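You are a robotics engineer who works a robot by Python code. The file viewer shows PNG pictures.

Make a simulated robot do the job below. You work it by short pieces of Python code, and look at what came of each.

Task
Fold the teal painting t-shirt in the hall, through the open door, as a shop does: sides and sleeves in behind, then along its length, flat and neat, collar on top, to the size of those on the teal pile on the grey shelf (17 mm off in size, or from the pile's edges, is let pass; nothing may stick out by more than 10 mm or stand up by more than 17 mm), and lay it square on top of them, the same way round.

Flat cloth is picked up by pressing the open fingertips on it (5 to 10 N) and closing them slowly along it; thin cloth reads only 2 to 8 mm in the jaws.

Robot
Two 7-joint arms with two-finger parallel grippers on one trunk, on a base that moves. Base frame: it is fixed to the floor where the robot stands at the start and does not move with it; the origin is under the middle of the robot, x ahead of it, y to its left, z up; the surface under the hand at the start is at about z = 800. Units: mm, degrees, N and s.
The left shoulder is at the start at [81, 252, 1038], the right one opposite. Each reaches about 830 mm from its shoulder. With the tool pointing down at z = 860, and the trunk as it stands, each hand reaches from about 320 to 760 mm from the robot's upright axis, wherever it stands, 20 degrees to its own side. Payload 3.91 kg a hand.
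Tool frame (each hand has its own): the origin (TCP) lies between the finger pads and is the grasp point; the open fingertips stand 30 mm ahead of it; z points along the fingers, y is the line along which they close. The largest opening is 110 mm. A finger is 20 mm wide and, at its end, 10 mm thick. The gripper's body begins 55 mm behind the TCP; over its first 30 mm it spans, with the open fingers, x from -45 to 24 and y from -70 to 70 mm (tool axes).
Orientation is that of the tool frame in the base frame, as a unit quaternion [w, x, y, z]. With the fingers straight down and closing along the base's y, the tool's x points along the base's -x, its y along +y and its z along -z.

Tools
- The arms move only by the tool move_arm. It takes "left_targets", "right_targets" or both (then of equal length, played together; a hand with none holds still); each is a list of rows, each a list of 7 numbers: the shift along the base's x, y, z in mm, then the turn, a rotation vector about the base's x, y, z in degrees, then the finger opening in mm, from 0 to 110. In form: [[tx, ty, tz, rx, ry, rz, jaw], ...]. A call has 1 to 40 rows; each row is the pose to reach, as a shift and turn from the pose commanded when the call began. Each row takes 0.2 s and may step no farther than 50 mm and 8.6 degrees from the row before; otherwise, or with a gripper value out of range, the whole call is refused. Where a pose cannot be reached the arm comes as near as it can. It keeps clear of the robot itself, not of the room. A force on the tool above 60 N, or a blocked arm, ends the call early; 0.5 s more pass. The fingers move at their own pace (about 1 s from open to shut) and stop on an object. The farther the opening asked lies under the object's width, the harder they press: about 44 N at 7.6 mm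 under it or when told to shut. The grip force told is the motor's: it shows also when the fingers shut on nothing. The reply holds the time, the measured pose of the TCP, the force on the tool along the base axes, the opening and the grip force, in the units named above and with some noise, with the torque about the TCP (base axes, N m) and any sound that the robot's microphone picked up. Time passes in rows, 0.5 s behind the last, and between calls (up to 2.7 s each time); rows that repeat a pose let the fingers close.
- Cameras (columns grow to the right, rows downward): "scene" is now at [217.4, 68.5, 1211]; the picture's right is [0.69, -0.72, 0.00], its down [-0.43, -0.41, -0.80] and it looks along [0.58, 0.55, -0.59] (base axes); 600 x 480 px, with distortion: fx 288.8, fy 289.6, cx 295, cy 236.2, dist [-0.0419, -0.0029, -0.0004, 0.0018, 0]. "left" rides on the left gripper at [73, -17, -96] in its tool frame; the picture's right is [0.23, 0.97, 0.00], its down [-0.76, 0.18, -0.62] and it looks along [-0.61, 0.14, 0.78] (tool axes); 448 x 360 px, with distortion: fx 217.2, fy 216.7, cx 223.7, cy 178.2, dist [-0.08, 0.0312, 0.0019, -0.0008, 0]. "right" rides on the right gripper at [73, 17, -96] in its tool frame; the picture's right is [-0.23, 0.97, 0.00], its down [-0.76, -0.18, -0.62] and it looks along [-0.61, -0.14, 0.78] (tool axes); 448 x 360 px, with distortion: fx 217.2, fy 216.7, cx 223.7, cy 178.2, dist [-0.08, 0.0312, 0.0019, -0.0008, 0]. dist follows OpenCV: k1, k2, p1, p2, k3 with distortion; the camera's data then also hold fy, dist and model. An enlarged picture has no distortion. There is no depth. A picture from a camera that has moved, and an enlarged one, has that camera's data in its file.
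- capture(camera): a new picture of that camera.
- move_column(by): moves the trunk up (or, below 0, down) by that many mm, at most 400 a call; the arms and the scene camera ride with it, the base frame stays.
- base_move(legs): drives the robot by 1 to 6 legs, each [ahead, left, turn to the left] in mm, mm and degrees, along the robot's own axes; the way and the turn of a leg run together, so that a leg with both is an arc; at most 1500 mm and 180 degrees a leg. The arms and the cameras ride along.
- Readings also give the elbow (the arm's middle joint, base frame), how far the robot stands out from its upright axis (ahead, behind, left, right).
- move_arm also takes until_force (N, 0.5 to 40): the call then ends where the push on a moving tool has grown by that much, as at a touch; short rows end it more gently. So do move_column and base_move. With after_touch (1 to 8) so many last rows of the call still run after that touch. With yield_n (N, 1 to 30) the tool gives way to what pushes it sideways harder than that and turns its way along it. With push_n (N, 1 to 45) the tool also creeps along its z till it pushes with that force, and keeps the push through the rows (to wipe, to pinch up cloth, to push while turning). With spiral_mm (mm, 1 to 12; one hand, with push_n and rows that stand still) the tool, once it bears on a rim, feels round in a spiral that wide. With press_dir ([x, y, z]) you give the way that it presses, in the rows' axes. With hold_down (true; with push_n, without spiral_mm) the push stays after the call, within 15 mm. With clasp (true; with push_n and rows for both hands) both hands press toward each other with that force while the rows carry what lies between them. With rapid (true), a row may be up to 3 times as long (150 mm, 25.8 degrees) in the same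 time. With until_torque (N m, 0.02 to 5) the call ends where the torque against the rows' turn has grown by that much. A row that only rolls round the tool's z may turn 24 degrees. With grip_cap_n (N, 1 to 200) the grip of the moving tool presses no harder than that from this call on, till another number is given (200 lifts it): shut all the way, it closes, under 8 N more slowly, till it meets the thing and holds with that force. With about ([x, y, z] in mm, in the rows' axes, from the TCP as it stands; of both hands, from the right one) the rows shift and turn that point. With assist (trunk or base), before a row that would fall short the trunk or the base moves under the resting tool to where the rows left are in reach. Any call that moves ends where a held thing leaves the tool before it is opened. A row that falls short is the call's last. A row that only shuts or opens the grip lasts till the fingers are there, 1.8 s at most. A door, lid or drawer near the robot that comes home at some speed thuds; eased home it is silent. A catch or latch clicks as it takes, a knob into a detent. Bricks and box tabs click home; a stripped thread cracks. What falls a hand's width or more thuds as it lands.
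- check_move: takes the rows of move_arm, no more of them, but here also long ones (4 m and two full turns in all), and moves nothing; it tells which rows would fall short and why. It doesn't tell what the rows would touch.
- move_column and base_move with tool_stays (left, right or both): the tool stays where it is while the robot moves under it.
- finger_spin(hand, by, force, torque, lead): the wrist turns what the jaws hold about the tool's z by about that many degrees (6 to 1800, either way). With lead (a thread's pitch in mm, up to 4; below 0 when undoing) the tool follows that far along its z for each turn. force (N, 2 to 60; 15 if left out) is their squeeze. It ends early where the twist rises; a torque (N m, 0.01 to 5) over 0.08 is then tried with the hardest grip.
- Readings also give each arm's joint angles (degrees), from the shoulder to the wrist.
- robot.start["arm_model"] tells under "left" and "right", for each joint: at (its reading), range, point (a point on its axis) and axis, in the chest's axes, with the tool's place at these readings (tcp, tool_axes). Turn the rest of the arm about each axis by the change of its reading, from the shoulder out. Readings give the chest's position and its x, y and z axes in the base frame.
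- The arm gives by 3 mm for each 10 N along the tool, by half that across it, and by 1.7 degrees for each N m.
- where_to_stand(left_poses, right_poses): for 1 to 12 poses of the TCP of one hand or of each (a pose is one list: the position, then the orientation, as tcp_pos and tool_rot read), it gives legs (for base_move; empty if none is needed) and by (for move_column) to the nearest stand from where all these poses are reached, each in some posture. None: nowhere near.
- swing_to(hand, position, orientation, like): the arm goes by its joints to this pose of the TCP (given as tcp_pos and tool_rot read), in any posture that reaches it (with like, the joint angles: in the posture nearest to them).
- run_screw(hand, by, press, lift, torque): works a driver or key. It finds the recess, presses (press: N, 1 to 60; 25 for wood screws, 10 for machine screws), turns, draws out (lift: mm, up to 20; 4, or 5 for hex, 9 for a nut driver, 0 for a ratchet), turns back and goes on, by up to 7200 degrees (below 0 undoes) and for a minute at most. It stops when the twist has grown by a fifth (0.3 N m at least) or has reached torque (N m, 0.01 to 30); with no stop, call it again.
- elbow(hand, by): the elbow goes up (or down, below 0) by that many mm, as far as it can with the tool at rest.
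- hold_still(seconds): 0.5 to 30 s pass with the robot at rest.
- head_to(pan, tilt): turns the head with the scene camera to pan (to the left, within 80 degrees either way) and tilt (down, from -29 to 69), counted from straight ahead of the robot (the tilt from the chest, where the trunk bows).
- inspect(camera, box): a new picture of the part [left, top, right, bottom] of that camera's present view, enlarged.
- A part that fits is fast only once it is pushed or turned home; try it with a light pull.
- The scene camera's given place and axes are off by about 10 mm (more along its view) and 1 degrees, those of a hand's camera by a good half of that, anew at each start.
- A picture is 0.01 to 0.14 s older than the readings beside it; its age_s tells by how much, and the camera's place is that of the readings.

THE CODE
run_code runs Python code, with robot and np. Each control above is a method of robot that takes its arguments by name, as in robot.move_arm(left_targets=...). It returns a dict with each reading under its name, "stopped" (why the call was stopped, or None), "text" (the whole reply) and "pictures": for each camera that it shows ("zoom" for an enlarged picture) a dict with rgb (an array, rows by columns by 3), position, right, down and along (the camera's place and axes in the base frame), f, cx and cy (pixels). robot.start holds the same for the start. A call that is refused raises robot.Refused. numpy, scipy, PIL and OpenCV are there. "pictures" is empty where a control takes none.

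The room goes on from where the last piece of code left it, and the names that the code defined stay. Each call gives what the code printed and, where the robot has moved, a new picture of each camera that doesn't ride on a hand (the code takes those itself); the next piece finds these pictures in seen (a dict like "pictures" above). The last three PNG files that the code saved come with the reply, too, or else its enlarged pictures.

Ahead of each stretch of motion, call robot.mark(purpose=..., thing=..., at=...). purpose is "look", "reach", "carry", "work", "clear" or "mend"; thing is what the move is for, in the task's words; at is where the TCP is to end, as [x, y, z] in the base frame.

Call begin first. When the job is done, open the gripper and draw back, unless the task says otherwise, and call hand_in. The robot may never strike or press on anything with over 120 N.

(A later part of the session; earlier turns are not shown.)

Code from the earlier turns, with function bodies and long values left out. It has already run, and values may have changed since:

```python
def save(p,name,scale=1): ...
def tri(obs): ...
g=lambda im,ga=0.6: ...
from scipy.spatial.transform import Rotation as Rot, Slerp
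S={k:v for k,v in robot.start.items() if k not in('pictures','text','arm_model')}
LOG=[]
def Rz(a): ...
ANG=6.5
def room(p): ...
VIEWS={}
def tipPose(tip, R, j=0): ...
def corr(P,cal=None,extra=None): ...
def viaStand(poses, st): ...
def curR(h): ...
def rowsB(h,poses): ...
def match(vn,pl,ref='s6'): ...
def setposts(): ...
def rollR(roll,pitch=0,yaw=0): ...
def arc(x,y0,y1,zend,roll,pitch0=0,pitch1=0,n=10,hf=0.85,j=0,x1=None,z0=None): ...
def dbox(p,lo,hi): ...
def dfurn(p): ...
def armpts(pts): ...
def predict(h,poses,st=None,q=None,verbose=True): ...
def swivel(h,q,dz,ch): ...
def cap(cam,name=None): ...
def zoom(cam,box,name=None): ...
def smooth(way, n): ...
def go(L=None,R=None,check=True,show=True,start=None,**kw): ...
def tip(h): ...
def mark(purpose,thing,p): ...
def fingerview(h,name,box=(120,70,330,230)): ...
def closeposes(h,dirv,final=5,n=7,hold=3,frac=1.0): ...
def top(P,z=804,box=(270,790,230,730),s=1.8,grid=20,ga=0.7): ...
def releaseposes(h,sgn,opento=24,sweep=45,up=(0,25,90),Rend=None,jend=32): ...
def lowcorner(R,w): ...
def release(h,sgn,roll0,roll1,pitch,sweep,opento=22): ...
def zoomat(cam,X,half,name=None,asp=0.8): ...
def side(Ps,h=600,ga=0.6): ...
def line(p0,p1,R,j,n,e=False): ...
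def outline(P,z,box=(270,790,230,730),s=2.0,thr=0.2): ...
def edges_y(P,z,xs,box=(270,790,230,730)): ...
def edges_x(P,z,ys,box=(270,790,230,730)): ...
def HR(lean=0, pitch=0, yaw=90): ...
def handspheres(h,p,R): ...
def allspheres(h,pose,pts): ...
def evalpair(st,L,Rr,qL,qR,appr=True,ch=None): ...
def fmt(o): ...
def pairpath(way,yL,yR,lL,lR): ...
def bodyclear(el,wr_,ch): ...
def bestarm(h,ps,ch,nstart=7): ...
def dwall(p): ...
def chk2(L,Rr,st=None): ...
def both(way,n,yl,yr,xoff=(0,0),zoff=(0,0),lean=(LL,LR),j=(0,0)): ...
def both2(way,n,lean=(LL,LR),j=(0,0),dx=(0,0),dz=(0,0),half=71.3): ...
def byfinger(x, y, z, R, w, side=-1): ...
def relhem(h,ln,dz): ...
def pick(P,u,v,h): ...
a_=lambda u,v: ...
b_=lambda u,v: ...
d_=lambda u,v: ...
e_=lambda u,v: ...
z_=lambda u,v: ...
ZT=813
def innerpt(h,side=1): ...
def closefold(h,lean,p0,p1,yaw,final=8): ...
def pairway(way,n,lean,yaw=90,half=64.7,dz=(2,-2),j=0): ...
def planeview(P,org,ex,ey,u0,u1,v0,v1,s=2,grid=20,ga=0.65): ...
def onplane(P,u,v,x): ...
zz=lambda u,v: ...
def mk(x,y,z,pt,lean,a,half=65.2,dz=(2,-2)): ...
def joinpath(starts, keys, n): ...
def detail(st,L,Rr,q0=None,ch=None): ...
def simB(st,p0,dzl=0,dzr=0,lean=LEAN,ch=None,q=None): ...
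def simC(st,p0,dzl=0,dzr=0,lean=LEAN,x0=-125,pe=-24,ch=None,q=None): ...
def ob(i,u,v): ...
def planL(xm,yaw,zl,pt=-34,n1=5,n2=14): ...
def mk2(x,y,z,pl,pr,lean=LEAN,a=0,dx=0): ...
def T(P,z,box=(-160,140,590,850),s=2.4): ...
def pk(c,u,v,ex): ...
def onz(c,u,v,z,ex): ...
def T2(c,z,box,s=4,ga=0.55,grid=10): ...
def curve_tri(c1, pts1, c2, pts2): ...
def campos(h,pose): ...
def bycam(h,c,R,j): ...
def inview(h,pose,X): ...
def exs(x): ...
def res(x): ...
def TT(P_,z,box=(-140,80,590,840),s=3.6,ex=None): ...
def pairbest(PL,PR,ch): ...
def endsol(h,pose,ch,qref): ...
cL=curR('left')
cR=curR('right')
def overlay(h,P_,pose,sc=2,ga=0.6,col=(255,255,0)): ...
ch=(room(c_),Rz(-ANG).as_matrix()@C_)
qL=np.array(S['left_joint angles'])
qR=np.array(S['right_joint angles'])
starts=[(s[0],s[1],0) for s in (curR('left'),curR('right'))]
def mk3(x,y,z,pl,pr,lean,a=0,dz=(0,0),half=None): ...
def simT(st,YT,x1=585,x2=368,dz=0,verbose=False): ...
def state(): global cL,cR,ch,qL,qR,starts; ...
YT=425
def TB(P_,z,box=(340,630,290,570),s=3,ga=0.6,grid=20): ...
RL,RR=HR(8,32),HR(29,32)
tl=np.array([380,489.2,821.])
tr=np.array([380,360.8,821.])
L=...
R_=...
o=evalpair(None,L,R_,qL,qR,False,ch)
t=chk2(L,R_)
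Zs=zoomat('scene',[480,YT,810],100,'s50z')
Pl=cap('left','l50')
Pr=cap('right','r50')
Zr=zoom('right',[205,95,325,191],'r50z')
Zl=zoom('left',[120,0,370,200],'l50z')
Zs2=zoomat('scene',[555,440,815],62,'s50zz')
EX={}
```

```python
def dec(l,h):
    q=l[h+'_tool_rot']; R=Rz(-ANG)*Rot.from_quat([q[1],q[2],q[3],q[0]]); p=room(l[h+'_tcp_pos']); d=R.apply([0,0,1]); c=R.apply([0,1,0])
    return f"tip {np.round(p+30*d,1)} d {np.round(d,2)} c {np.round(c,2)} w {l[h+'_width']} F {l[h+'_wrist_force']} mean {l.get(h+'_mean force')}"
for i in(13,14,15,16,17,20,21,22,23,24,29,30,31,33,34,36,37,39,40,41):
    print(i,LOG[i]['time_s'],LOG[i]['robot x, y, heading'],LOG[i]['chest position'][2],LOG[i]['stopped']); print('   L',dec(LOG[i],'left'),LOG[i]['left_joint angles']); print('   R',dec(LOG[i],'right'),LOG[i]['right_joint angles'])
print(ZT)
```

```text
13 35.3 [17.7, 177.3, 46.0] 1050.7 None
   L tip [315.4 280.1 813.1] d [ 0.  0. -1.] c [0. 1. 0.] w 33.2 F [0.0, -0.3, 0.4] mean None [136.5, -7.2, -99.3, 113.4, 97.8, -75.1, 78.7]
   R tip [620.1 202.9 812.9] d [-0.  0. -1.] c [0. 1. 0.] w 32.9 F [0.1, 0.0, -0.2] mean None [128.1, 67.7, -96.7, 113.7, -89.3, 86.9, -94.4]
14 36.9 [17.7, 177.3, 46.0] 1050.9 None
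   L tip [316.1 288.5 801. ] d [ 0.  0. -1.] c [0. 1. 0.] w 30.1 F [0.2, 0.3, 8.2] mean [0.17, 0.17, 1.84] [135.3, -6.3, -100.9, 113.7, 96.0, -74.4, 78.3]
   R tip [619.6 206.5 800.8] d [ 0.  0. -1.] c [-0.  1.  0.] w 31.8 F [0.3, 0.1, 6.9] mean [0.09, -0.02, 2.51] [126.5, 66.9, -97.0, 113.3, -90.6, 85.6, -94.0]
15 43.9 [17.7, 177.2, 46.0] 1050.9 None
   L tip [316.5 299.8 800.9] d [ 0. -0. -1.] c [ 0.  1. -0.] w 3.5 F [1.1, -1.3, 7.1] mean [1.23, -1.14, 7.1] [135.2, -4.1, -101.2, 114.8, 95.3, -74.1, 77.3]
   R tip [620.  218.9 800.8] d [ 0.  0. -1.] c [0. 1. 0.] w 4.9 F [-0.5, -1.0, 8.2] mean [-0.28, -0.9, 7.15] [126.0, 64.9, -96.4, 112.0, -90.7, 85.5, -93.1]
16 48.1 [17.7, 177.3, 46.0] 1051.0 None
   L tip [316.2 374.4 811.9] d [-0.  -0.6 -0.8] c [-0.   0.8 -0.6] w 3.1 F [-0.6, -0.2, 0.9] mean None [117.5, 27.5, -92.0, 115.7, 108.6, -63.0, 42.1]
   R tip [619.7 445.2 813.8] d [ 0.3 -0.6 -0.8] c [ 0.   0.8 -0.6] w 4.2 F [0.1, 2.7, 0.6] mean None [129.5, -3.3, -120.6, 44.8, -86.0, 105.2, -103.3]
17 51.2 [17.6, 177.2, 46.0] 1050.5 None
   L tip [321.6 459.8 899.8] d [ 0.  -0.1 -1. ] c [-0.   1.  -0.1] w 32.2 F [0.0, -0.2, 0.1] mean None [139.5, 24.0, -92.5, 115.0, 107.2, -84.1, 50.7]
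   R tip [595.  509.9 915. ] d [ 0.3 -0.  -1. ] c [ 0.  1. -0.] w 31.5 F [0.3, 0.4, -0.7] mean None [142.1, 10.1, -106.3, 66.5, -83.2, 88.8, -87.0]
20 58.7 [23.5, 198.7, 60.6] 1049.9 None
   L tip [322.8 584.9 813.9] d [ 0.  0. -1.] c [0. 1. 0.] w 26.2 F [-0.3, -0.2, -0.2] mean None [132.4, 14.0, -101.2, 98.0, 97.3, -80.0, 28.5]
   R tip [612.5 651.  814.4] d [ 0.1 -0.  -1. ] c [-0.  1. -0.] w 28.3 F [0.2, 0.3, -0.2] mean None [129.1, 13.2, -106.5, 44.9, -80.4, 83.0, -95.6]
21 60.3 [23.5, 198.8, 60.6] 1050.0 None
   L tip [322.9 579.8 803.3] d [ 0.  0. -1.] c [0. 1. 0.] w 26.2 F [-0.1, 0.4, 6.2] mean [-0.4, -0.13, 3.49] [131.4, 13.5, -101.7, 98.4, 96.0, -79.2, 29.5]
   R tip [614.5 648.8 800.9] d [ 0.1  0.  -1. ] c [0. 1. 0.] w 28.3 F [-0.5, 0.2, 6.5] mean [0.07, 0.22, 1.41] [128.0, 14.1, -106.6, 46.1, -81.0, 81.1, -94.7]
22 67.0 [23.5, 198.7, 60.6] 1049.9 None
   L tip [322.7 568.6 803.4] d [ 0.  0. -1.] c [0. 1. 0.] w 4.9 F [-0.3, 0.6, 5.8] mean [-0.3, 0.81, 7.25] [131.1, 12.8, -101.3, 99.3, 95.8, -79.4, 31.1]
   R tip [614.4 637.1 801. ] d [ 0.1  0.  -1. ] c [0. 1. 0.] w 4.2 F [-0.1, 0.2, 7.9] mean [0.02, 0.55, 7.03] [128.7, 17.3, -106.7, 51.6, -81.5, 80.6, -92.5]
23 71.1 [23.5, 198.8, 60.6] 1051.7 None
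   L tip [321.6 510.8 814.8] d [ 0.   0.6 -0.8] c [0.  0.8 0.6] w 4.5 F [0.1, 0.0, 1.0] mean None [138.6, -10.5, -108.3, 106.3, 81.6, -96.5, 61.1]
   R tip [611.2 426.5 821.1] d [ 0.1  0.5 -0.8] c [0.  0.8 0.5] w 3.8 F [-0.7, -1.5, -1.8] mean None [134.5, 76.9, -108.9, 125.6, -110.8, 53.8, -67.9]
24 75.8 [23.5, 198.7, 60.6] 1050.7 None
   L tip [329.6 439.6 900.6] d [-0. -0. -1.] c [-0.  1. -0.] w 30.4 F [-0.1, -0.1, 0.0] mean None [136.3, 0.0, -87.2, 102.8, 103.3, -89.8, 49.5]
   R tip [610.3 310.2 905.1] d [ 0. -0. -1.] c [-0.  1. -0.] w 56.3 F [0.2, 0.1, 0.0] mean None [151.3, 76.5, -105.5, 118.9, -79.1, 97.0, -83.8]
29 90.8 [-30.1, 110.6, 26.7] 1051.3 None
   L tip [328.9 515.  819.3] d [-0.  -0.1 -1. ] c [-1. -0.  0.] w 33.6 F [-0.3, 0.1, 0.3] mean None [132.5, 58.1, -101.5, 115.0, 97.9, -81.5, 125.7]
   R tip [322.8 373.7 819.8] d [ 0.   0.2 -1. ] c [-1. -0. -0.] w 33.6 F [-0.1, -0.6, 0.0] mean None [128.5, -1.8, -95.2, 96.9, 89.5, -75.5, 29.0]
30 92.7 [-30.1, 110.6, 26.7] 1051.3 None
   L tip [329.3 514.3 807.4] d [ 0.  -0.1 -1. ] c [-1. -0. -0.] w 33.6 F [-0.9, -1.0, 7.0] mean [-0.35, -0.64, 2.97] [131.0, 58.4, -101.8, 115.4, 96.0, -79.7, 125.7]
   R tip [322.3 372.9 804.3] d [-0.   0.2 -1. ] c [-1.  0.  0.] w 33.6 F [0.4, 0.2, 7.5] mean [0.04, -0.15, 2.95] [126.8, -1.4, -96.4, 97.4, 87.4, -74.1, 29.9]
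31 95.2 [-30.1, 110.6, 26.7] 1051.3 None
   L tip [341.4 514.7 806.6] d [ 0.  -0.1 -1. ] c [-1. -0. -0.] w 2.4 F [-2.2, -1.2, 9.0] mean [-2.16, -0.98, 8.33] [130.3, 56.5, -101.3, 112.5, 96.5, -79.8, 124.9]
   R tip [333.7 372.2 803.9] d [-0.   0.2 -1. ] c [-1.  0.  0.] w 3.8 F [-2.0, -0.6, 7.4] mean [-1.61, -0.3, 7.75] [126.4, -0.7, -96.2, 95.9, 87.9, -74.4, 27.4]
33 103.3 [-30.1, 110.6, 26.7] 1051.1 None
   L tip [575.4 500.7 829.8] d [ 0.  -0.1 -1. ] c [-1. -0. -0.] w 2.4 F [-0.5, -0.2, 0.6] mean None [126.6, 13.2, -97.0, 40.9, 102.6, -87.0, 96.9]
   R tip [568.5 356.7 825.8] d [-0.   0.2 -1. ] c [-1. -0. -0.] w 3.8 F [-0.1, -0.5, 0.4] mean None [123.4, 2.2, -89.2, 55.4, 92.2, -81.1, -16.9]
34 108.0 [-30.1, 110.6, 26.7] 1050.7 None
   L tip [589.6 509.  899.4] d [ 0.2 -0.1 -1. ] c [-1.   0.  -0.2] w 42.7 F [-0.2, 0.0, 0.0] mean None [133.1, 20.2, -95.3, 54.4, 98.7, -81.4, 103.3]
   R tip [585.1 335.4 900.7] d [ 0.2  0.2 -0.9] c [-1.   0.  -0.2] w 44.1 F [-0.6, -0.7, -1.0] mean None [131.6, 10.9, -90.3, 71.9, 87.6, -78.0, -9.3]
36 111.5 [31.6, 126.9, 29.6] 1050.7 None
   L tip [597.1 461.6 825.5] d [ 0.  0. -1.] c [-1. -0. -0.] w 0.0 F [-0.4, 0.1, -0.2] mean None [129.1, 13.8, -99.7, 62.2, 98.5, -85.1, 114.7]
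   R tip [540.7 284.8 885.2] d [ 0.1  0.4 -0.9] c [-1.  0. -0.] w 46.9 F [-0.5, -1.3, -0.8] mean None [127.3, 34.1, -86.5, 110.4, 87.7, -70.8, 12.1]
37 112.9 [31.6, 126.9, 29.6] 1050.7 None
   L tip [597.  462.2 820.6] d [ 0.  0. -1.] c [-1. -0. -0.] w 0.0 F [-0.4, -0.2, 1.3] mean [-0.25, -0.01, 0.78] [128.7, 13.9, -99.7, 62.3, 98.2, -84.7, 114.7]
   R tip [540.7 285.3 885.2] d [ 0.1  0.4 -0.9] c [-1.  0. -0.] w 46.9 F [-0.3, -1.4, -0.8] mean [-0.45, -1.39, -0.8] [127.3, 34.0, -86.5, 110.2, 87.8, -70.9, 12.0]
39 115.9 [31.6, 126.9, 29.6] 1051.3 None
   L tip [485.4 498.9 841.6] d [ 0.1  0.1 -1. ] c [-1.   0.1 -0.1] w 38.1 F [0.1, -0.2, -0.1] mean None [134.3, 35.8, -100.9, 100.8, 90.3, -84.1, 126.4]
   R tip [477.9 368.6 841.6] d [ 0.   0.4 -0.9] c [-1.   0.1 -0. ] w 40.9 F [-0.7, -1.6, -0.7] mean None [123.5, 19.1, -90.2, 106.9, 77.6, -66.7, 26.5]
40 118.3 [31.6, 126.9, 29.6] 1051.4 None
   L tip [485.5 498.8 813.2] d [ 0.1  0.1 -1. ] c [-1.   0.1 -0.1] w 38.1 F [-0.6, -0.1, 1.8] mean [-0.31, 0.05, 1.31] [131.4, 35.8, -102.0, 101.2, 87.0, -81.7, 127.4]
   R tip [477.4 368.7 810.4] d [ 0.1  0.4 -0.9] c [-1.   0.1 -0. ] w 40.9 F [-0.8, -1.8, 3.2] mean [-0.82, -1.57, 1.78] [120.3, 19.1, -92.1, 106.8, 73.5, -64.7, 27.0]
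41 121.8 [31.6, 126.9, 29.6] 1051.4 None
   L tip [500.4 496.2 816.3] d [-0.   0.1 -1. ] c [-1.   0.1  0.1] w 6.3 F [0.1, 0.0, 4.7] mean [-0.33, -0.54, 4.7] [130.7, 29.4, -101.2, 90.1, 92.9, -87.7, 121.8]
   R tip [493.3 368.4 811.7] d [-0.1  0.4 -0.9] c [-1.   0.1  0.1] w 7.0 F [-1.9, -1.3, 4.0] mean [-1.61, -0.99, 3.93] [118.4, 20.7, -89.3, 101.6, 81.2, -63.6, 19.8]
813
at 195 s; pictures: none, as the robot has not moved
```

```python
state()
Rp=HR(0,-4); w0=34
e=byfinger(556,432,812,Rp,w0,-1); A=smooth([cL,byfinger(556,438,840,Rp,w0,-1),e],6)
mark('mend',"hem of the t-shirt, to open the lengthwise fold",e[0]-[0,0,8])
r=go(A,None,show=False)
D=[byfinger(556,432,z,Rp,w0,-1) for z in(809,806,803,800,797)]
r=go(D,None,until_force=5); print(tip('left'))
Zl=zoom('left',[120,60,340,236],'l51z'); Zr=zoom('right',[205,95,325,191],'r51z'); save(side([Zl,Zr],716),'a_h.png')
```

```text
left err 0.3 wall 136 furn 153 jm 30 q [ 120.   14. -103.   64.   97.  -82.  118.] elbow [ 309.  551. 1088.]
  left err 0.0 wall 136 furn 138 jm 33 q [ 119.   13. -103.   64.   97.  -81.  118.] elbow [ 310.  549. 1080.]
t 198.5 stopped: stopped in row 4 (left hand): the force on the tool changed by as much as was asked; the commanded pose now lies on the row's line, as far along as the tool got
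  left [522.8, 494.2, 836.9] [0.024, 0.748, -0.663, -0.026] F [-0.4, 0.4, 1.8] w 34.6 g 0.2 elb [246.1, 580.2, 1088.9] q [120.4, 13.2, -103.9, 64.1, 98.0, -81.4, 118.7]
  right [542.6, 298.2, 872.3] [-0.269, 0.706, -0.61, -0.241] F [-1.2, -2.4, -0.9] w 49.3 g 0.2 elb [524.0, -136.9, 991.0] q [94.4, 44.1, -72.2, 111.1, 72.5, -53.5, -7.0]
  base [31.1, 122.6, 27.9] out [670.0, 300.0, 380.0, 540.0] chest [80.8, 151.8, 1104.7] head [20.0, 48.1]
  >> left joints allow a turn about the tool's z of: [290.0, -50.0]
  >> stopped in row 4 (left hand): the force on the tool changed by as much as was asked; the commanded pose now lies on the row's line, as far along as the tool got
[573.3 432.  807. ]
at 199 s; pictures: scene, a_h.png
```

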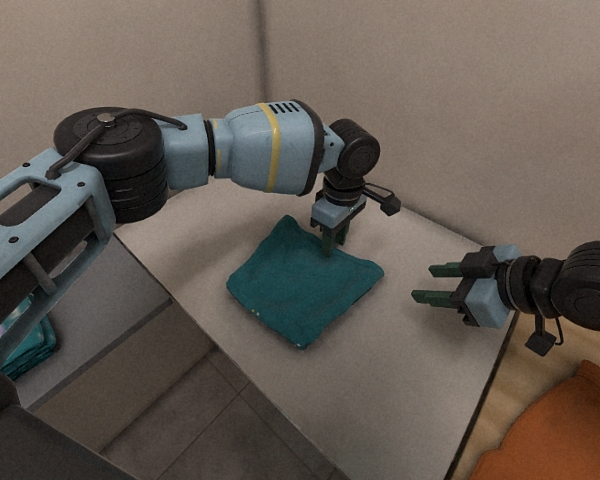

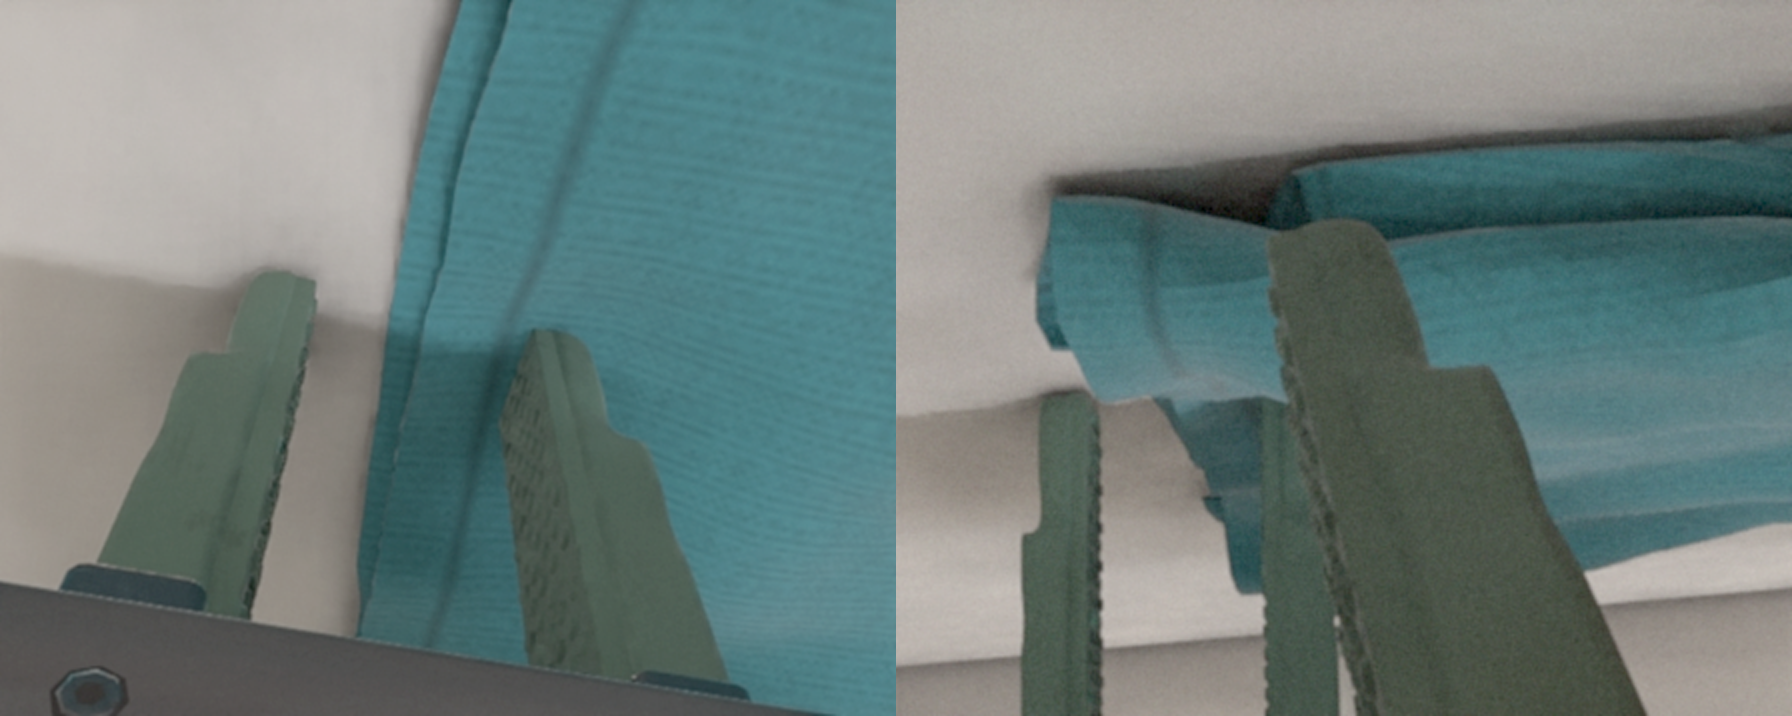

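```python
def innerpt(h,side):
    p,R,w=curR(h); ax=R.apply([0,1,0]); ax=ax*np.sign(ax[0]); return tip(h)+side*ax*w/2
ip=innerpt('left',-1); print(ip)
C=[byfinger(*ip,HR(0,pt),w,-1) for w,pt in[(27,-5),(20,-6),(14,-7),(8,-8),(4,-8)]]; C[-1]=(C[-1][0],C[-1][1],0); C+=[C[-1]]*2
r=go(C,None,push_n=6,grip_cap_n=18); print(tip('left'))
state(); t0_=tip('left')
U=smooth([starts[0],tipPose(t0_+[-4,0,18],HR(0,-8),0),tipPose(t0_+[-22,0,60],HR(0,-8),0)],4)
r=go(U,None); print(tip('left'))
Zl=zoom('left',[100,30,360,238],'l52z'); Zr=zoom('right',[190,90,350,218],'r52z'); save(side([Zl,Zr],716),'a_h.png')
```

```text
[556.  431.9 808.2]
  left err 0.0 wall 133 furn 149 jm 30 q [ 120.   13. -104.   64.  100.  -85.  118.] elbow [ 310.  549. 1088.]
t 203.4 stopped: None
  left [508.7, 493.1, 836.8] [0.053, 0.745, -0.664, -0.043] F [0.2, 0.0, 5.0] w 2.4 g 43.2 elb [243.9, 583.1, 1086.7] q [120.0, 13.8, -103.4, 64.7, 99.8, -84.5, 118.1]
  right [542.6, 298.1, 872.3] [-0.269, 0.706, -0.61, -0.241] F [-1.3, -2.4, -1.0] w 49.3 g 0.0 elb [524.0, -136.9, 991.0] q [94.4, 44.1, -72.2, 111.1, 72.5, -53.5, -7.0]
  base [31.1, 122.6, 27.9] out [680.0, 300.0, 380.0, 540.0] chest [80.8, 151.7, 1104.8] head [20.0, 48.1]
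  >> left joints allow a turn about the tool's z of: [290.0, -50.0]
[557.2 432.1 807.1]
  left err 0.2 wall 139 furn 161 jm 26 q [ 126.   18. -102.   74.  102.  -89.  123.] elbow [ 293.  573. 1122.]
t 204.8 stopped: None
  left [487.8, 490.0, 895.1] [0.052, 0.743, -0.666, -0.048] F [-0.4, -0.1, 0.4] w 2.8 g 18.7 elb [228.0, 602.0, 1118.2] q [125.2, 18.1, -100.5, 73.6, 101.5, -89.8, 122.4]
  right [542.8, 298.2, 872.2] [-0.269, 0.706, -0.61, -0.241] F [-1.5, -2.4, -0.8] w 49.3 g 0.1 elb [524.0, -136.9, 991.0] q [94.4, 44.2, -72.2, 111.1, 72.5, -53.5, -7.0]
  base [31.1, 122.6, 27.9] out [660.0, 300.0, 400.0, 540.0] chest [81.0, 151.9, 1104.7] head [20.0, 48.1]
  >> left joints allow a turn about the tool's z of: [290.0, -50.0]
[535.9 431.7 865.4]
at 205 s; pictures: scene, a_h.png
```

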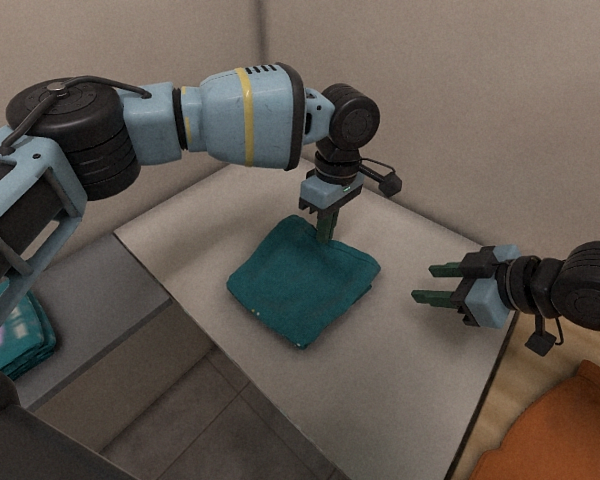

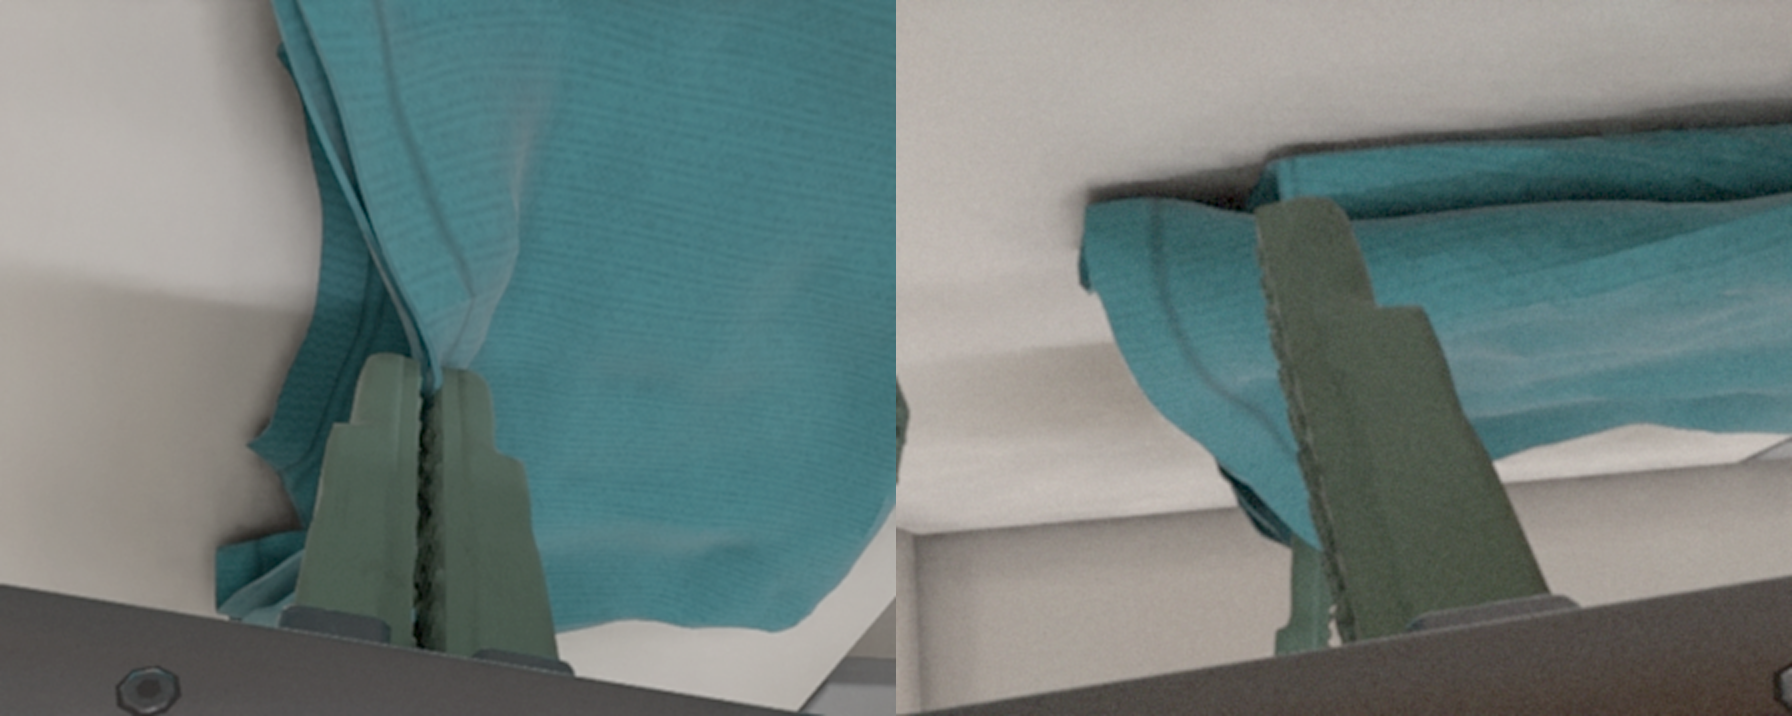

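```python
state(); print(S['time_s'],tip('left'),tip('right'))
PZ={'l':(VIEWS['l52z'],716)}; EX={}
for n,uv in dict(neck=(322,225),neck2=(317,290),fartip=(248,443),neartip=(278,45),farshoulder=(300,520),flapcorner=(217,546)).items(): print(n,np.round(onz('l',*uv,803,EX)))
L=smooth([starts[0],tipPose([492,431,930],HR(0,-5),0),tipPose([425,430,975],HR(0,0),0),tipPose([365,430,985],HR(0,5),0)],9)
R_=smooth([cR,tipPose([585,300,875],HR(32,5),42),tipPose([575,385,860],HR(20,3),34)],9)
o=evalpair(None,L,R_,qL,qR,False,ch); print(fmt(o),np.round(o['left']['q']),np.round(o['right']['q'])); print(chk2(L,R_))
# the drag that follows
L2=smooth([L[-1],tipPose([345,430,930],HR(0,10),0),tipPose([318,430,850],HR(0,18),0),tipPose([312,430,815],HR(0,22),0)],9)
R2=smooth([R_[-1],tipPose([548,420,805],HR(12,0),0),tipPose([630,420,815],HR(12,12),0),tipPose([718,420,808],HR(12,24),0)],9)
o=evalpair(None,L+L2,R_+R2,qL,qR,False,ch); print(fmt(o),np.round(o['left']['q']),np.round(o['right']['q'])); print(chk2(L+L2,R_+R2))
```

```text
204.8 [535.9 431.7 865.4] [575.  254.9 850. ]
neck [556. 422. 803.]
neck2 [555. 438. 803.]
fartip [569. 490. 803.]
neartip [570. 386. 803.]
farshoulder [550. 519. 803.]
flapcorner [576. 533. 803.]
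l err 0 jm 18 wall 83 furn 218 body 145 | r err 0 jm 34 wall 136 furn 109 body 184 | pair 68 [141.  46. -92. 126. 105. -89. 148.] [109.  11. -79.  78.  76. -76.  -3.]
every row is in reach
l err 30 jm 1 wall 55 furn 107 body 85 | r err 0 jm 13 wall 44 furn 109 body 146 | pair 68 [105.  58. -94. 143.  55. -78. 157.] [111. -10. -88.  32.  65. -63. -24.]
left hand would fall short: row 15, 16, 17, 18 (row 15: joint 4 at its end (1 is at the shoulder); short by 17.0 mm and 2.0 degrees; the last pose is in reach with the trunk moved by 50.0 mm; with assist the robot looks for a place from which the rows are in reach)
at 205 s; pictures: scene
```

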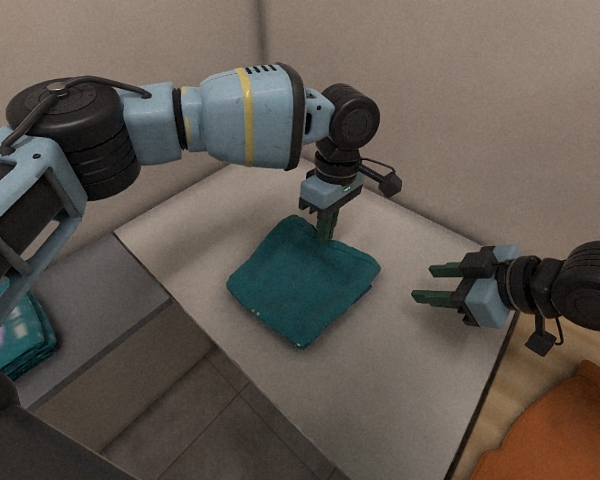

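```python
L=smooth([starts[0],tipPose([492,432,930],HR(0,-5),0),tipPose([425,433,975],HR(0,0),0),tipPose([365,434,985],HR(0,3),0)],9)
R_=smooth([cR,tipPose([590,300,875],HR(32,5),42),tipPose([566,415,850],HR(10,0),34)],9)
mark('mend',"hem half of the t-shirt, opened upright",L[-1][0])
r=go(L,R_); print(tip('left'),tip('right'))
Zs=zoom('scene',[150,130,420,370],'s53z'); save(g(Zs['rgb'],0.55),'a_s.png',2)
Pl=cap('left','l53'); Pr=cap('right','r53'); save(side([Pl,Pr],720),'a_h.png')
```

```text
left err 0.0 wall 84 furn 218 jm 20 q [141.  46. -93. 124. 106. -91. 146.] elbow [ 160.  673. 1183.]
  right err 0.0 wall 147 furn 110 jm 20 q [112.  -3. -81.  59.  80. -84.  -8.] elbow [ 496.   77. 1054.]
t 207.1 stopped: None
  left [311.8, 472.3, 1014.6] [-0.016, 0.746, -0.665, 0.018] F [-0.1, 0.2, 0.1] w 2.8 g 18.4 elb [81.0, 687.1, 1183.9] q [141.5, 46.2, -93.2, 123.8, 106.9, -90.2, 146.0]
  right [515.9, 471.2, 879.4] [-0.058, 0.744, -0.663, -0.065] F [-0.1, -0.7, -0.1] w 33.2 g 0.1 elb [483.0, 133.1, 1050.0] q [111.6, -2.7, -80.1, 59.0, 78.7, -84.4, -8.0]
  base [31.1, 122.6, 27.9] out [650.0, 300.0, 540.0, 310.0] chest [81.3, 151.8, 1104.4] head [20.0, 48.1]
  >> left joints allow a turn about the tool's z of: [320.0, -30.0]
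  >> right joints allow a turn about the tool's z of: [180.0, -160.0]
[364.7 433.8 984.6] [565.9 415.  849.9]
at 207 s; pictures: scene, a_s.png, a_h.png
```

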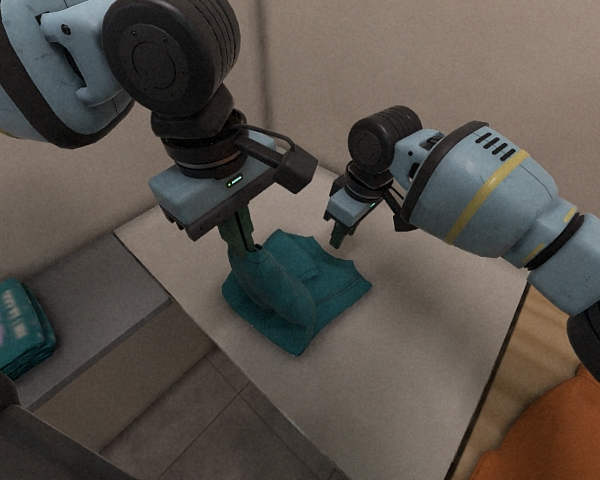

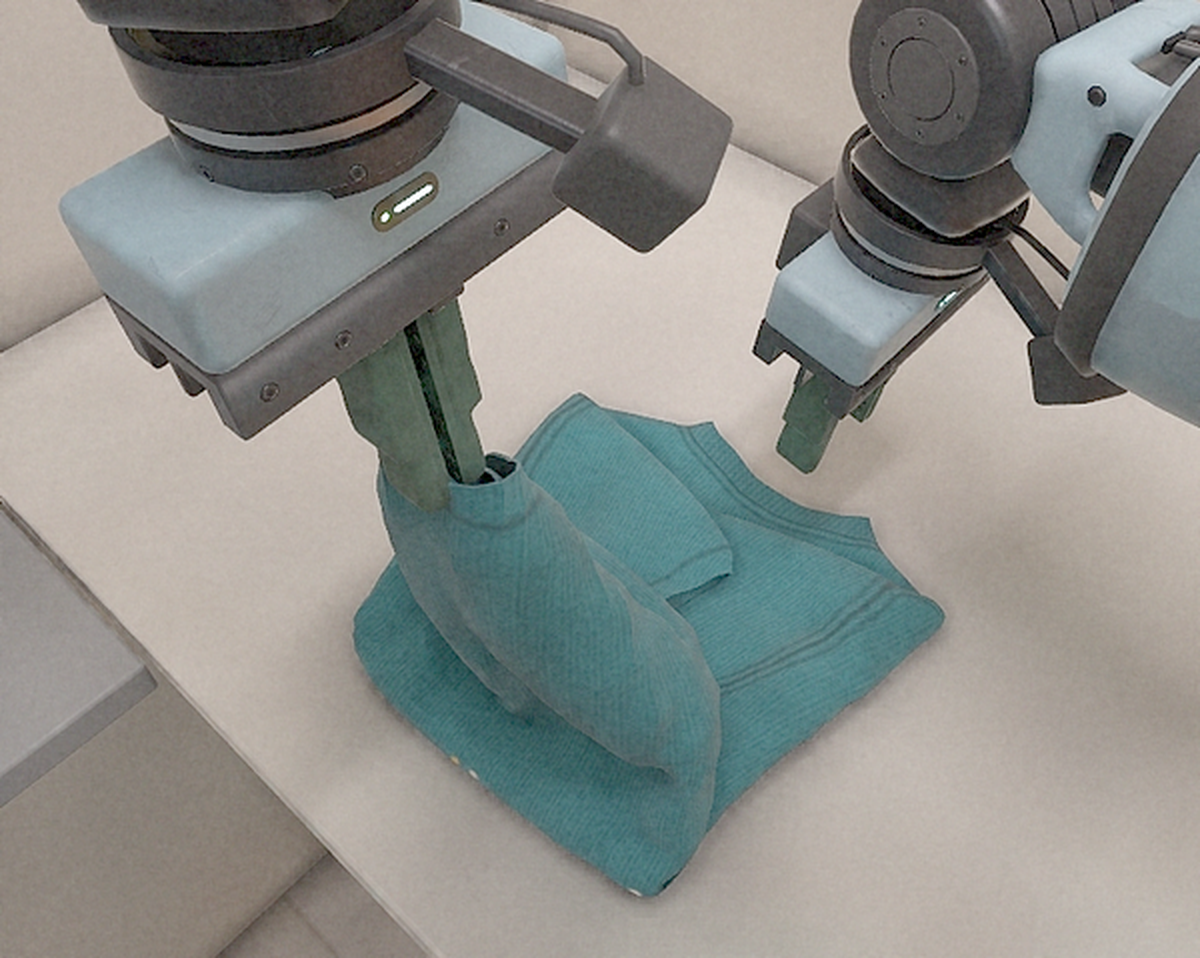

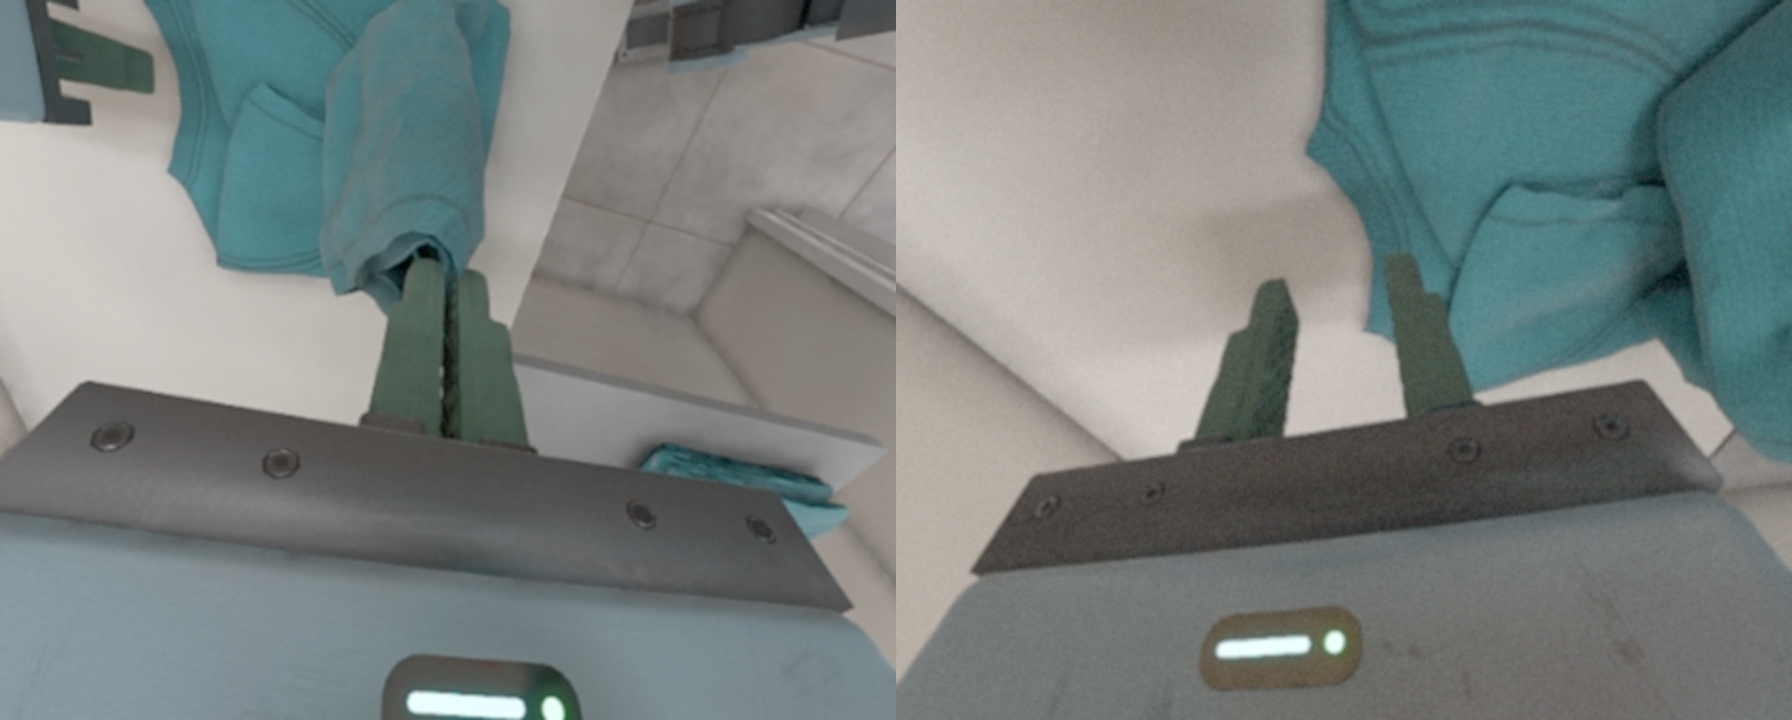

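```python
save(np.hstack([TB(Zs,804,box=(340,630,290,590)),TB(Pl,804,box=(340,630,290,590))]),'a_t.png')
```

```text
at 207 s; pictures: a_t.png
```

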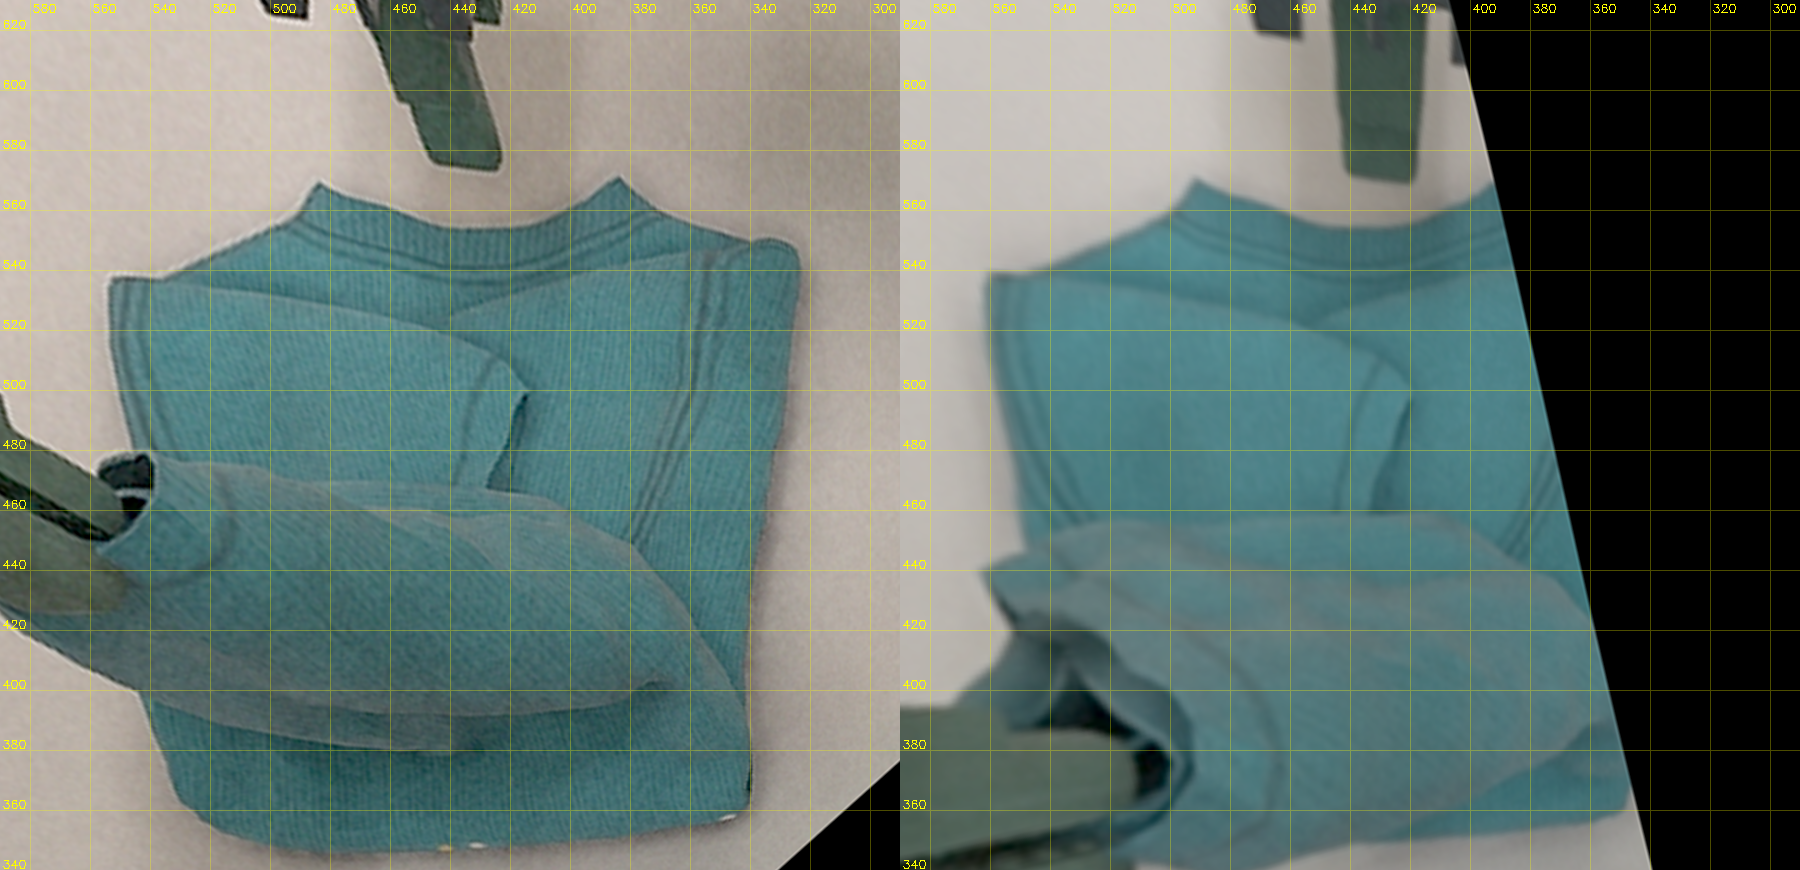

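```python
state(); w0=30; Rp=HR(3,-2)
e=byfinger(540,434,810,Rp,w0,-1); A=smooth([cR,byfinger(542,431,826,Rp,w0,-1),e],4)
# check the whole drag first
R2=smooth([tipPose([541,434,800],HR(3,-3),0),tipPose([570,434,812],HR(5,4),0),tipPose([640,434,815],HR(8,16),0),tipPose([706,434,808],HR(10,28),0)],12)
L2=smooth([starts[0],tipPose([345,434,950],HR(0,3),0),tipPose([322,434,870],HR(0,3),0),tipPose([316,434,816],HR(0,3),0)],12)
print(chk2([starts[0]]*5+L2,A+[R2[0]]+R2)); print(fmt(evalpair(None,[starts[0]]*5+L2,A+[R2[0]]+R2,qL,qR,False,ch)))
mark('mend',"back of the t-shirt's neck",e[0]-[0,0,10])
r=go(None,A,show=False)
r=go(None,[byfinger(540,434,z,Rp,w0,-1) for z in(807,804,801,798,795)],until_force=5); print(tip('right'))
ip=innerpt('right',-1); print(ip)
C=[byfinger(*ip,HR(3,pt),w,-1) for w,pt in[(23,-2),(16,-3),(9,-3),(3,-3)]]; C[-1]=(C[-1][0],C[-1][1],0); C+=[C[-1]]*2
r=go(None,C,push_n=6,grip_cap_n=18); print(tip('right'))
Zr=zoom('right',[120,60,340,236],'r54z'); Zs=zoomat('scene',[540,434,805],45,'s54z'); save(side([Zr,Zs],716),'a_h.png')
```

```text
every row is in reach
l err 0 jm 7 wall 65 furn 159 body 116 | r err 0 jm 8 wall 64 furn 122 body 138 | pair 63
  right err 0.1 wall 159 furn 144 jm 8 q [110. -15. -83.  38.  79. -86. -15.] elbow [ 453.  134. 1044.]
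  right err 0.0 wall 161 furn 132 jm 8 q [109. -15. -83.  37.  78. -85. -16.] elbow [ 449.  136. 1036.]
t 210.3 stopped: stopped in row 5 (right hand): the force on the tool changed by as much as was asked; the commanded pose now lies on the row's line, as far along as the tool got
  left [311.4, 472.3, 1014.4] [-0.02, 0.746, -0.665, 0.017] F [-0.4, -0.1, 0.0] w 2.8 g 18.9 elb [80.8, 686.9, 1184.1] q [141.5, 46.2, -93.3, 124.1, 106.5, -90.2, 146.2]
  right [503.0, 492.4, 830.3] [-0.004, 0.746, -0.666, -0.031] F [0.2, -0.3, 1.0] w 30.1 g 0.2 elb [431.8, 184.9, 1038.0] q [109.1, -15.1, -82.2, 37.9, 77.7, -85.7, -15.9]
  base [31.1, 122.6, 27.9] out [650.0, 300.0, 540.0, 320.0] chest [81.0, 151.8, 1104.3] head [20.0, 48.1]
  >> right joints allow a turn about the tool's z of: [190.0, -150.0]
  >> stopped in row 5 (right hand): the force on the tool changed by as much as was asked; the commanded pose now lies on the row's line, as far along as the tool got
[554.4 433.8 800.4]
[539.4 433.8 800.9]
  right err 0.0 wall 165 furn 135 jm 8 q [109. -14. -82.  42.  78. -86. -13.] elbow [ 454.  130. 1035.]
t 212.0 stopped: None
  left [311.3, 472.2, 1014.4] [-0.02, 0.746, -0.665, 0.017] F [-0.2, -0.1, 0.1] w 2.8 g 18.9 elb [80.8, 686.9, 1184.1] q [141.5, 46.2, -93.3, 124.1, 106.5, -90.2, 146.2]
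  right [489.6, 491.0, 830.3] [0.0, 0.746, -0.665, -0.036] F [-0.7, 0.6, 5.7] w 1.8 g 44.4 elb [437.0, 180.1, 1033.9] q [108.4, -13.9, -81.9, 42.4, 77.6, -86.4, -13.0]
  base [31.1, 122.6, 27.9] out [640.0, 300.0, 540.0, 320.0] chest [80.7, 151.7, 1104.4] head [20.0, 48.1]
  >> right joints allow a turn about the tool's z of: [190.0, -160.0]
[540.6 434.  800.4]
at 212 s; pictures: scene, a_h.png
```

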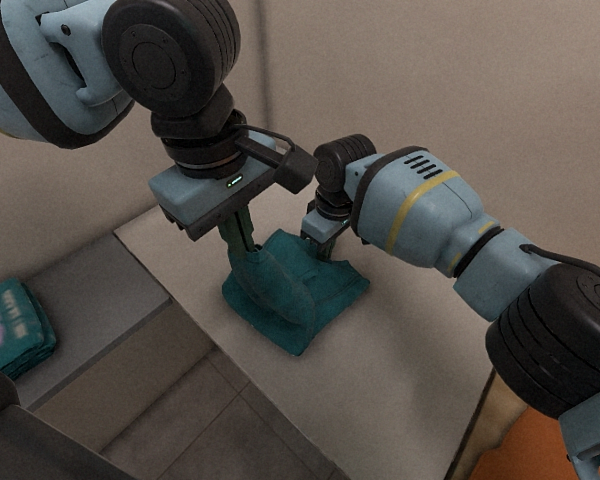

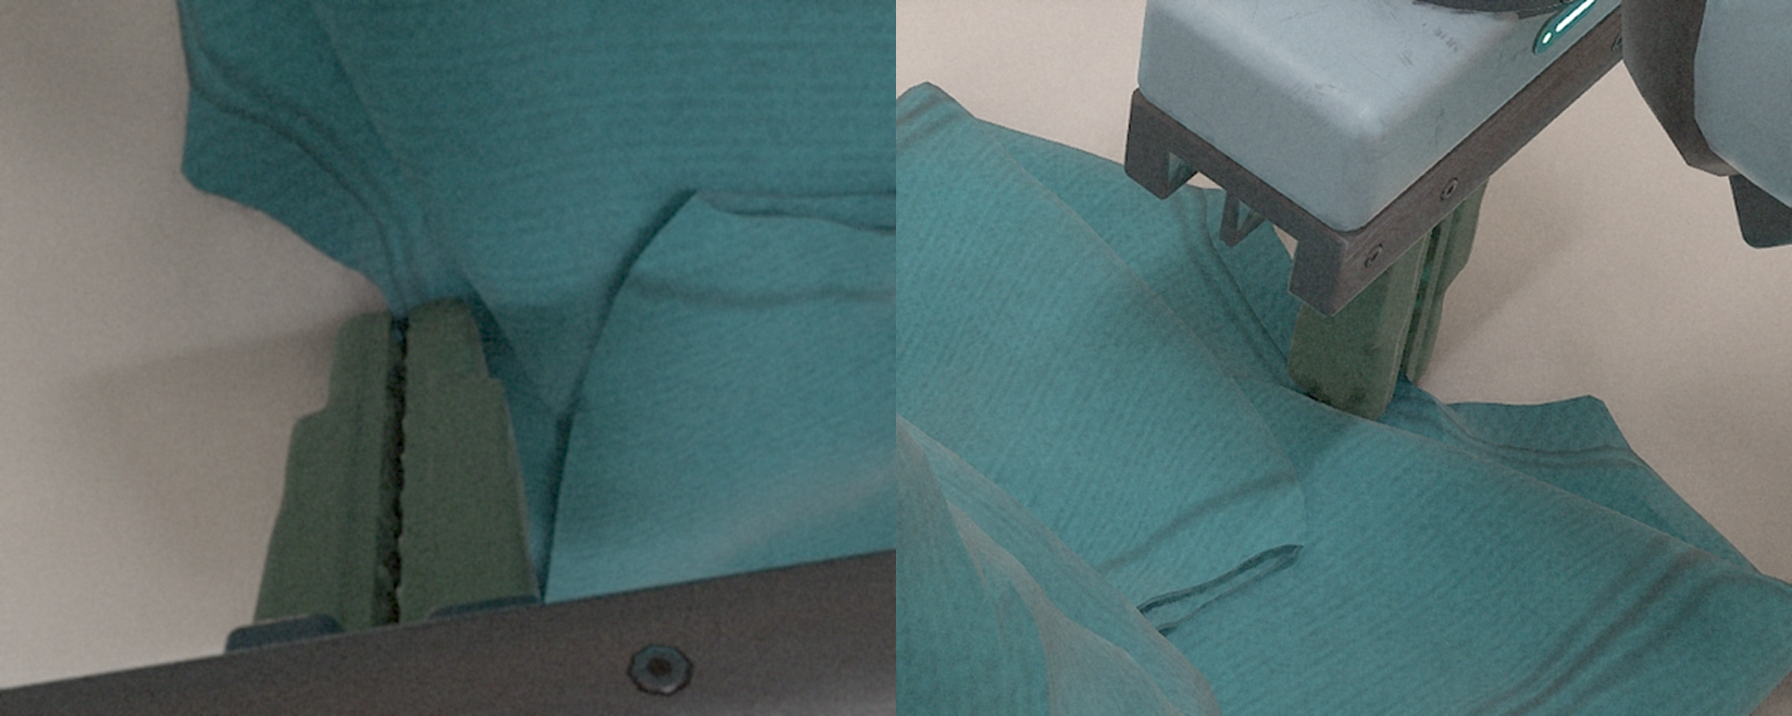

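```python
state()
R2=smooth([starts[1],tipPose([556,434,809],HR(4,1),0),tipPose([640,434,812],HR(8,16),0),tipPose([706,434,807],HR(10,28),0)],14)
L2=smooth([starts[0],tipPose([345,434,955],HR(0,3),0),tipPose([324,434,875],HR(0,3),0),tipPose([318,434,820],HR(0,3),0)],14)
mark('mend',"t-shirt, drawn out open on the table",R2[-1][0])
r=go(L2,R2); print(tip('left'),tip('right'))
P=cap('scene','s55'); save(TB(P,804,box=(270,790,250,630),s=2),'a_t.png')
Pl=cap('left','l55'); Pr=cap('right','r55'); save(side([Pl,Pr],720),'a_h.png')
```

```text
left err 0.2 wall 66 furn 163 jm 8 q [ 125.   51. -107.  136.   80.  -77.  155.] elbow [ 148.  691. 1105.]
  right err 0.2 wall 120 furn 121 jm 10 q [110. -13. -91.  31.  60. -63. -19.] elbow [ 458.  127. 1041.]
t 215.2 stopped: None
  left [265.3, 467.2, 850.2] [-0.019, 0.745, -0.667, 0.02] F [-0.2, 0.2, 0.3] w 2.8 g 18.6 elb [67.1, 704.0, 1099.9] q [123.6, 51.3, -105.8, 136.1, 79.3, -77.8, 154.1]
  right [639.9, 504.7, 832.5] [-0.234, 0.735, -0.63, 0.097] F [-1.8, -0.7, 2.5] w 1.8 g 18.4 elb [437.0, 181.0, 1037.8] q [109.7, -14.1, -88.4, 29.8, 58.5, -63.7, -19.7]
  base [31.0, 122.6, 27.9] out [740.0, 300.0, 560.0, 320.0] chest [80.6, 151.8, 1104.7] head [20.0, 48.1]
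  >> left joints allow a turn about the tool's z of: [330.0, -20.0]
  >> right joints allow a turn about the tool's z of: [200.0, -150.0]
[318.1 434.  820.2] [706.7 434.1 806.3]
at 216 s; pictures: scene, a_t.png, a_h.png
```

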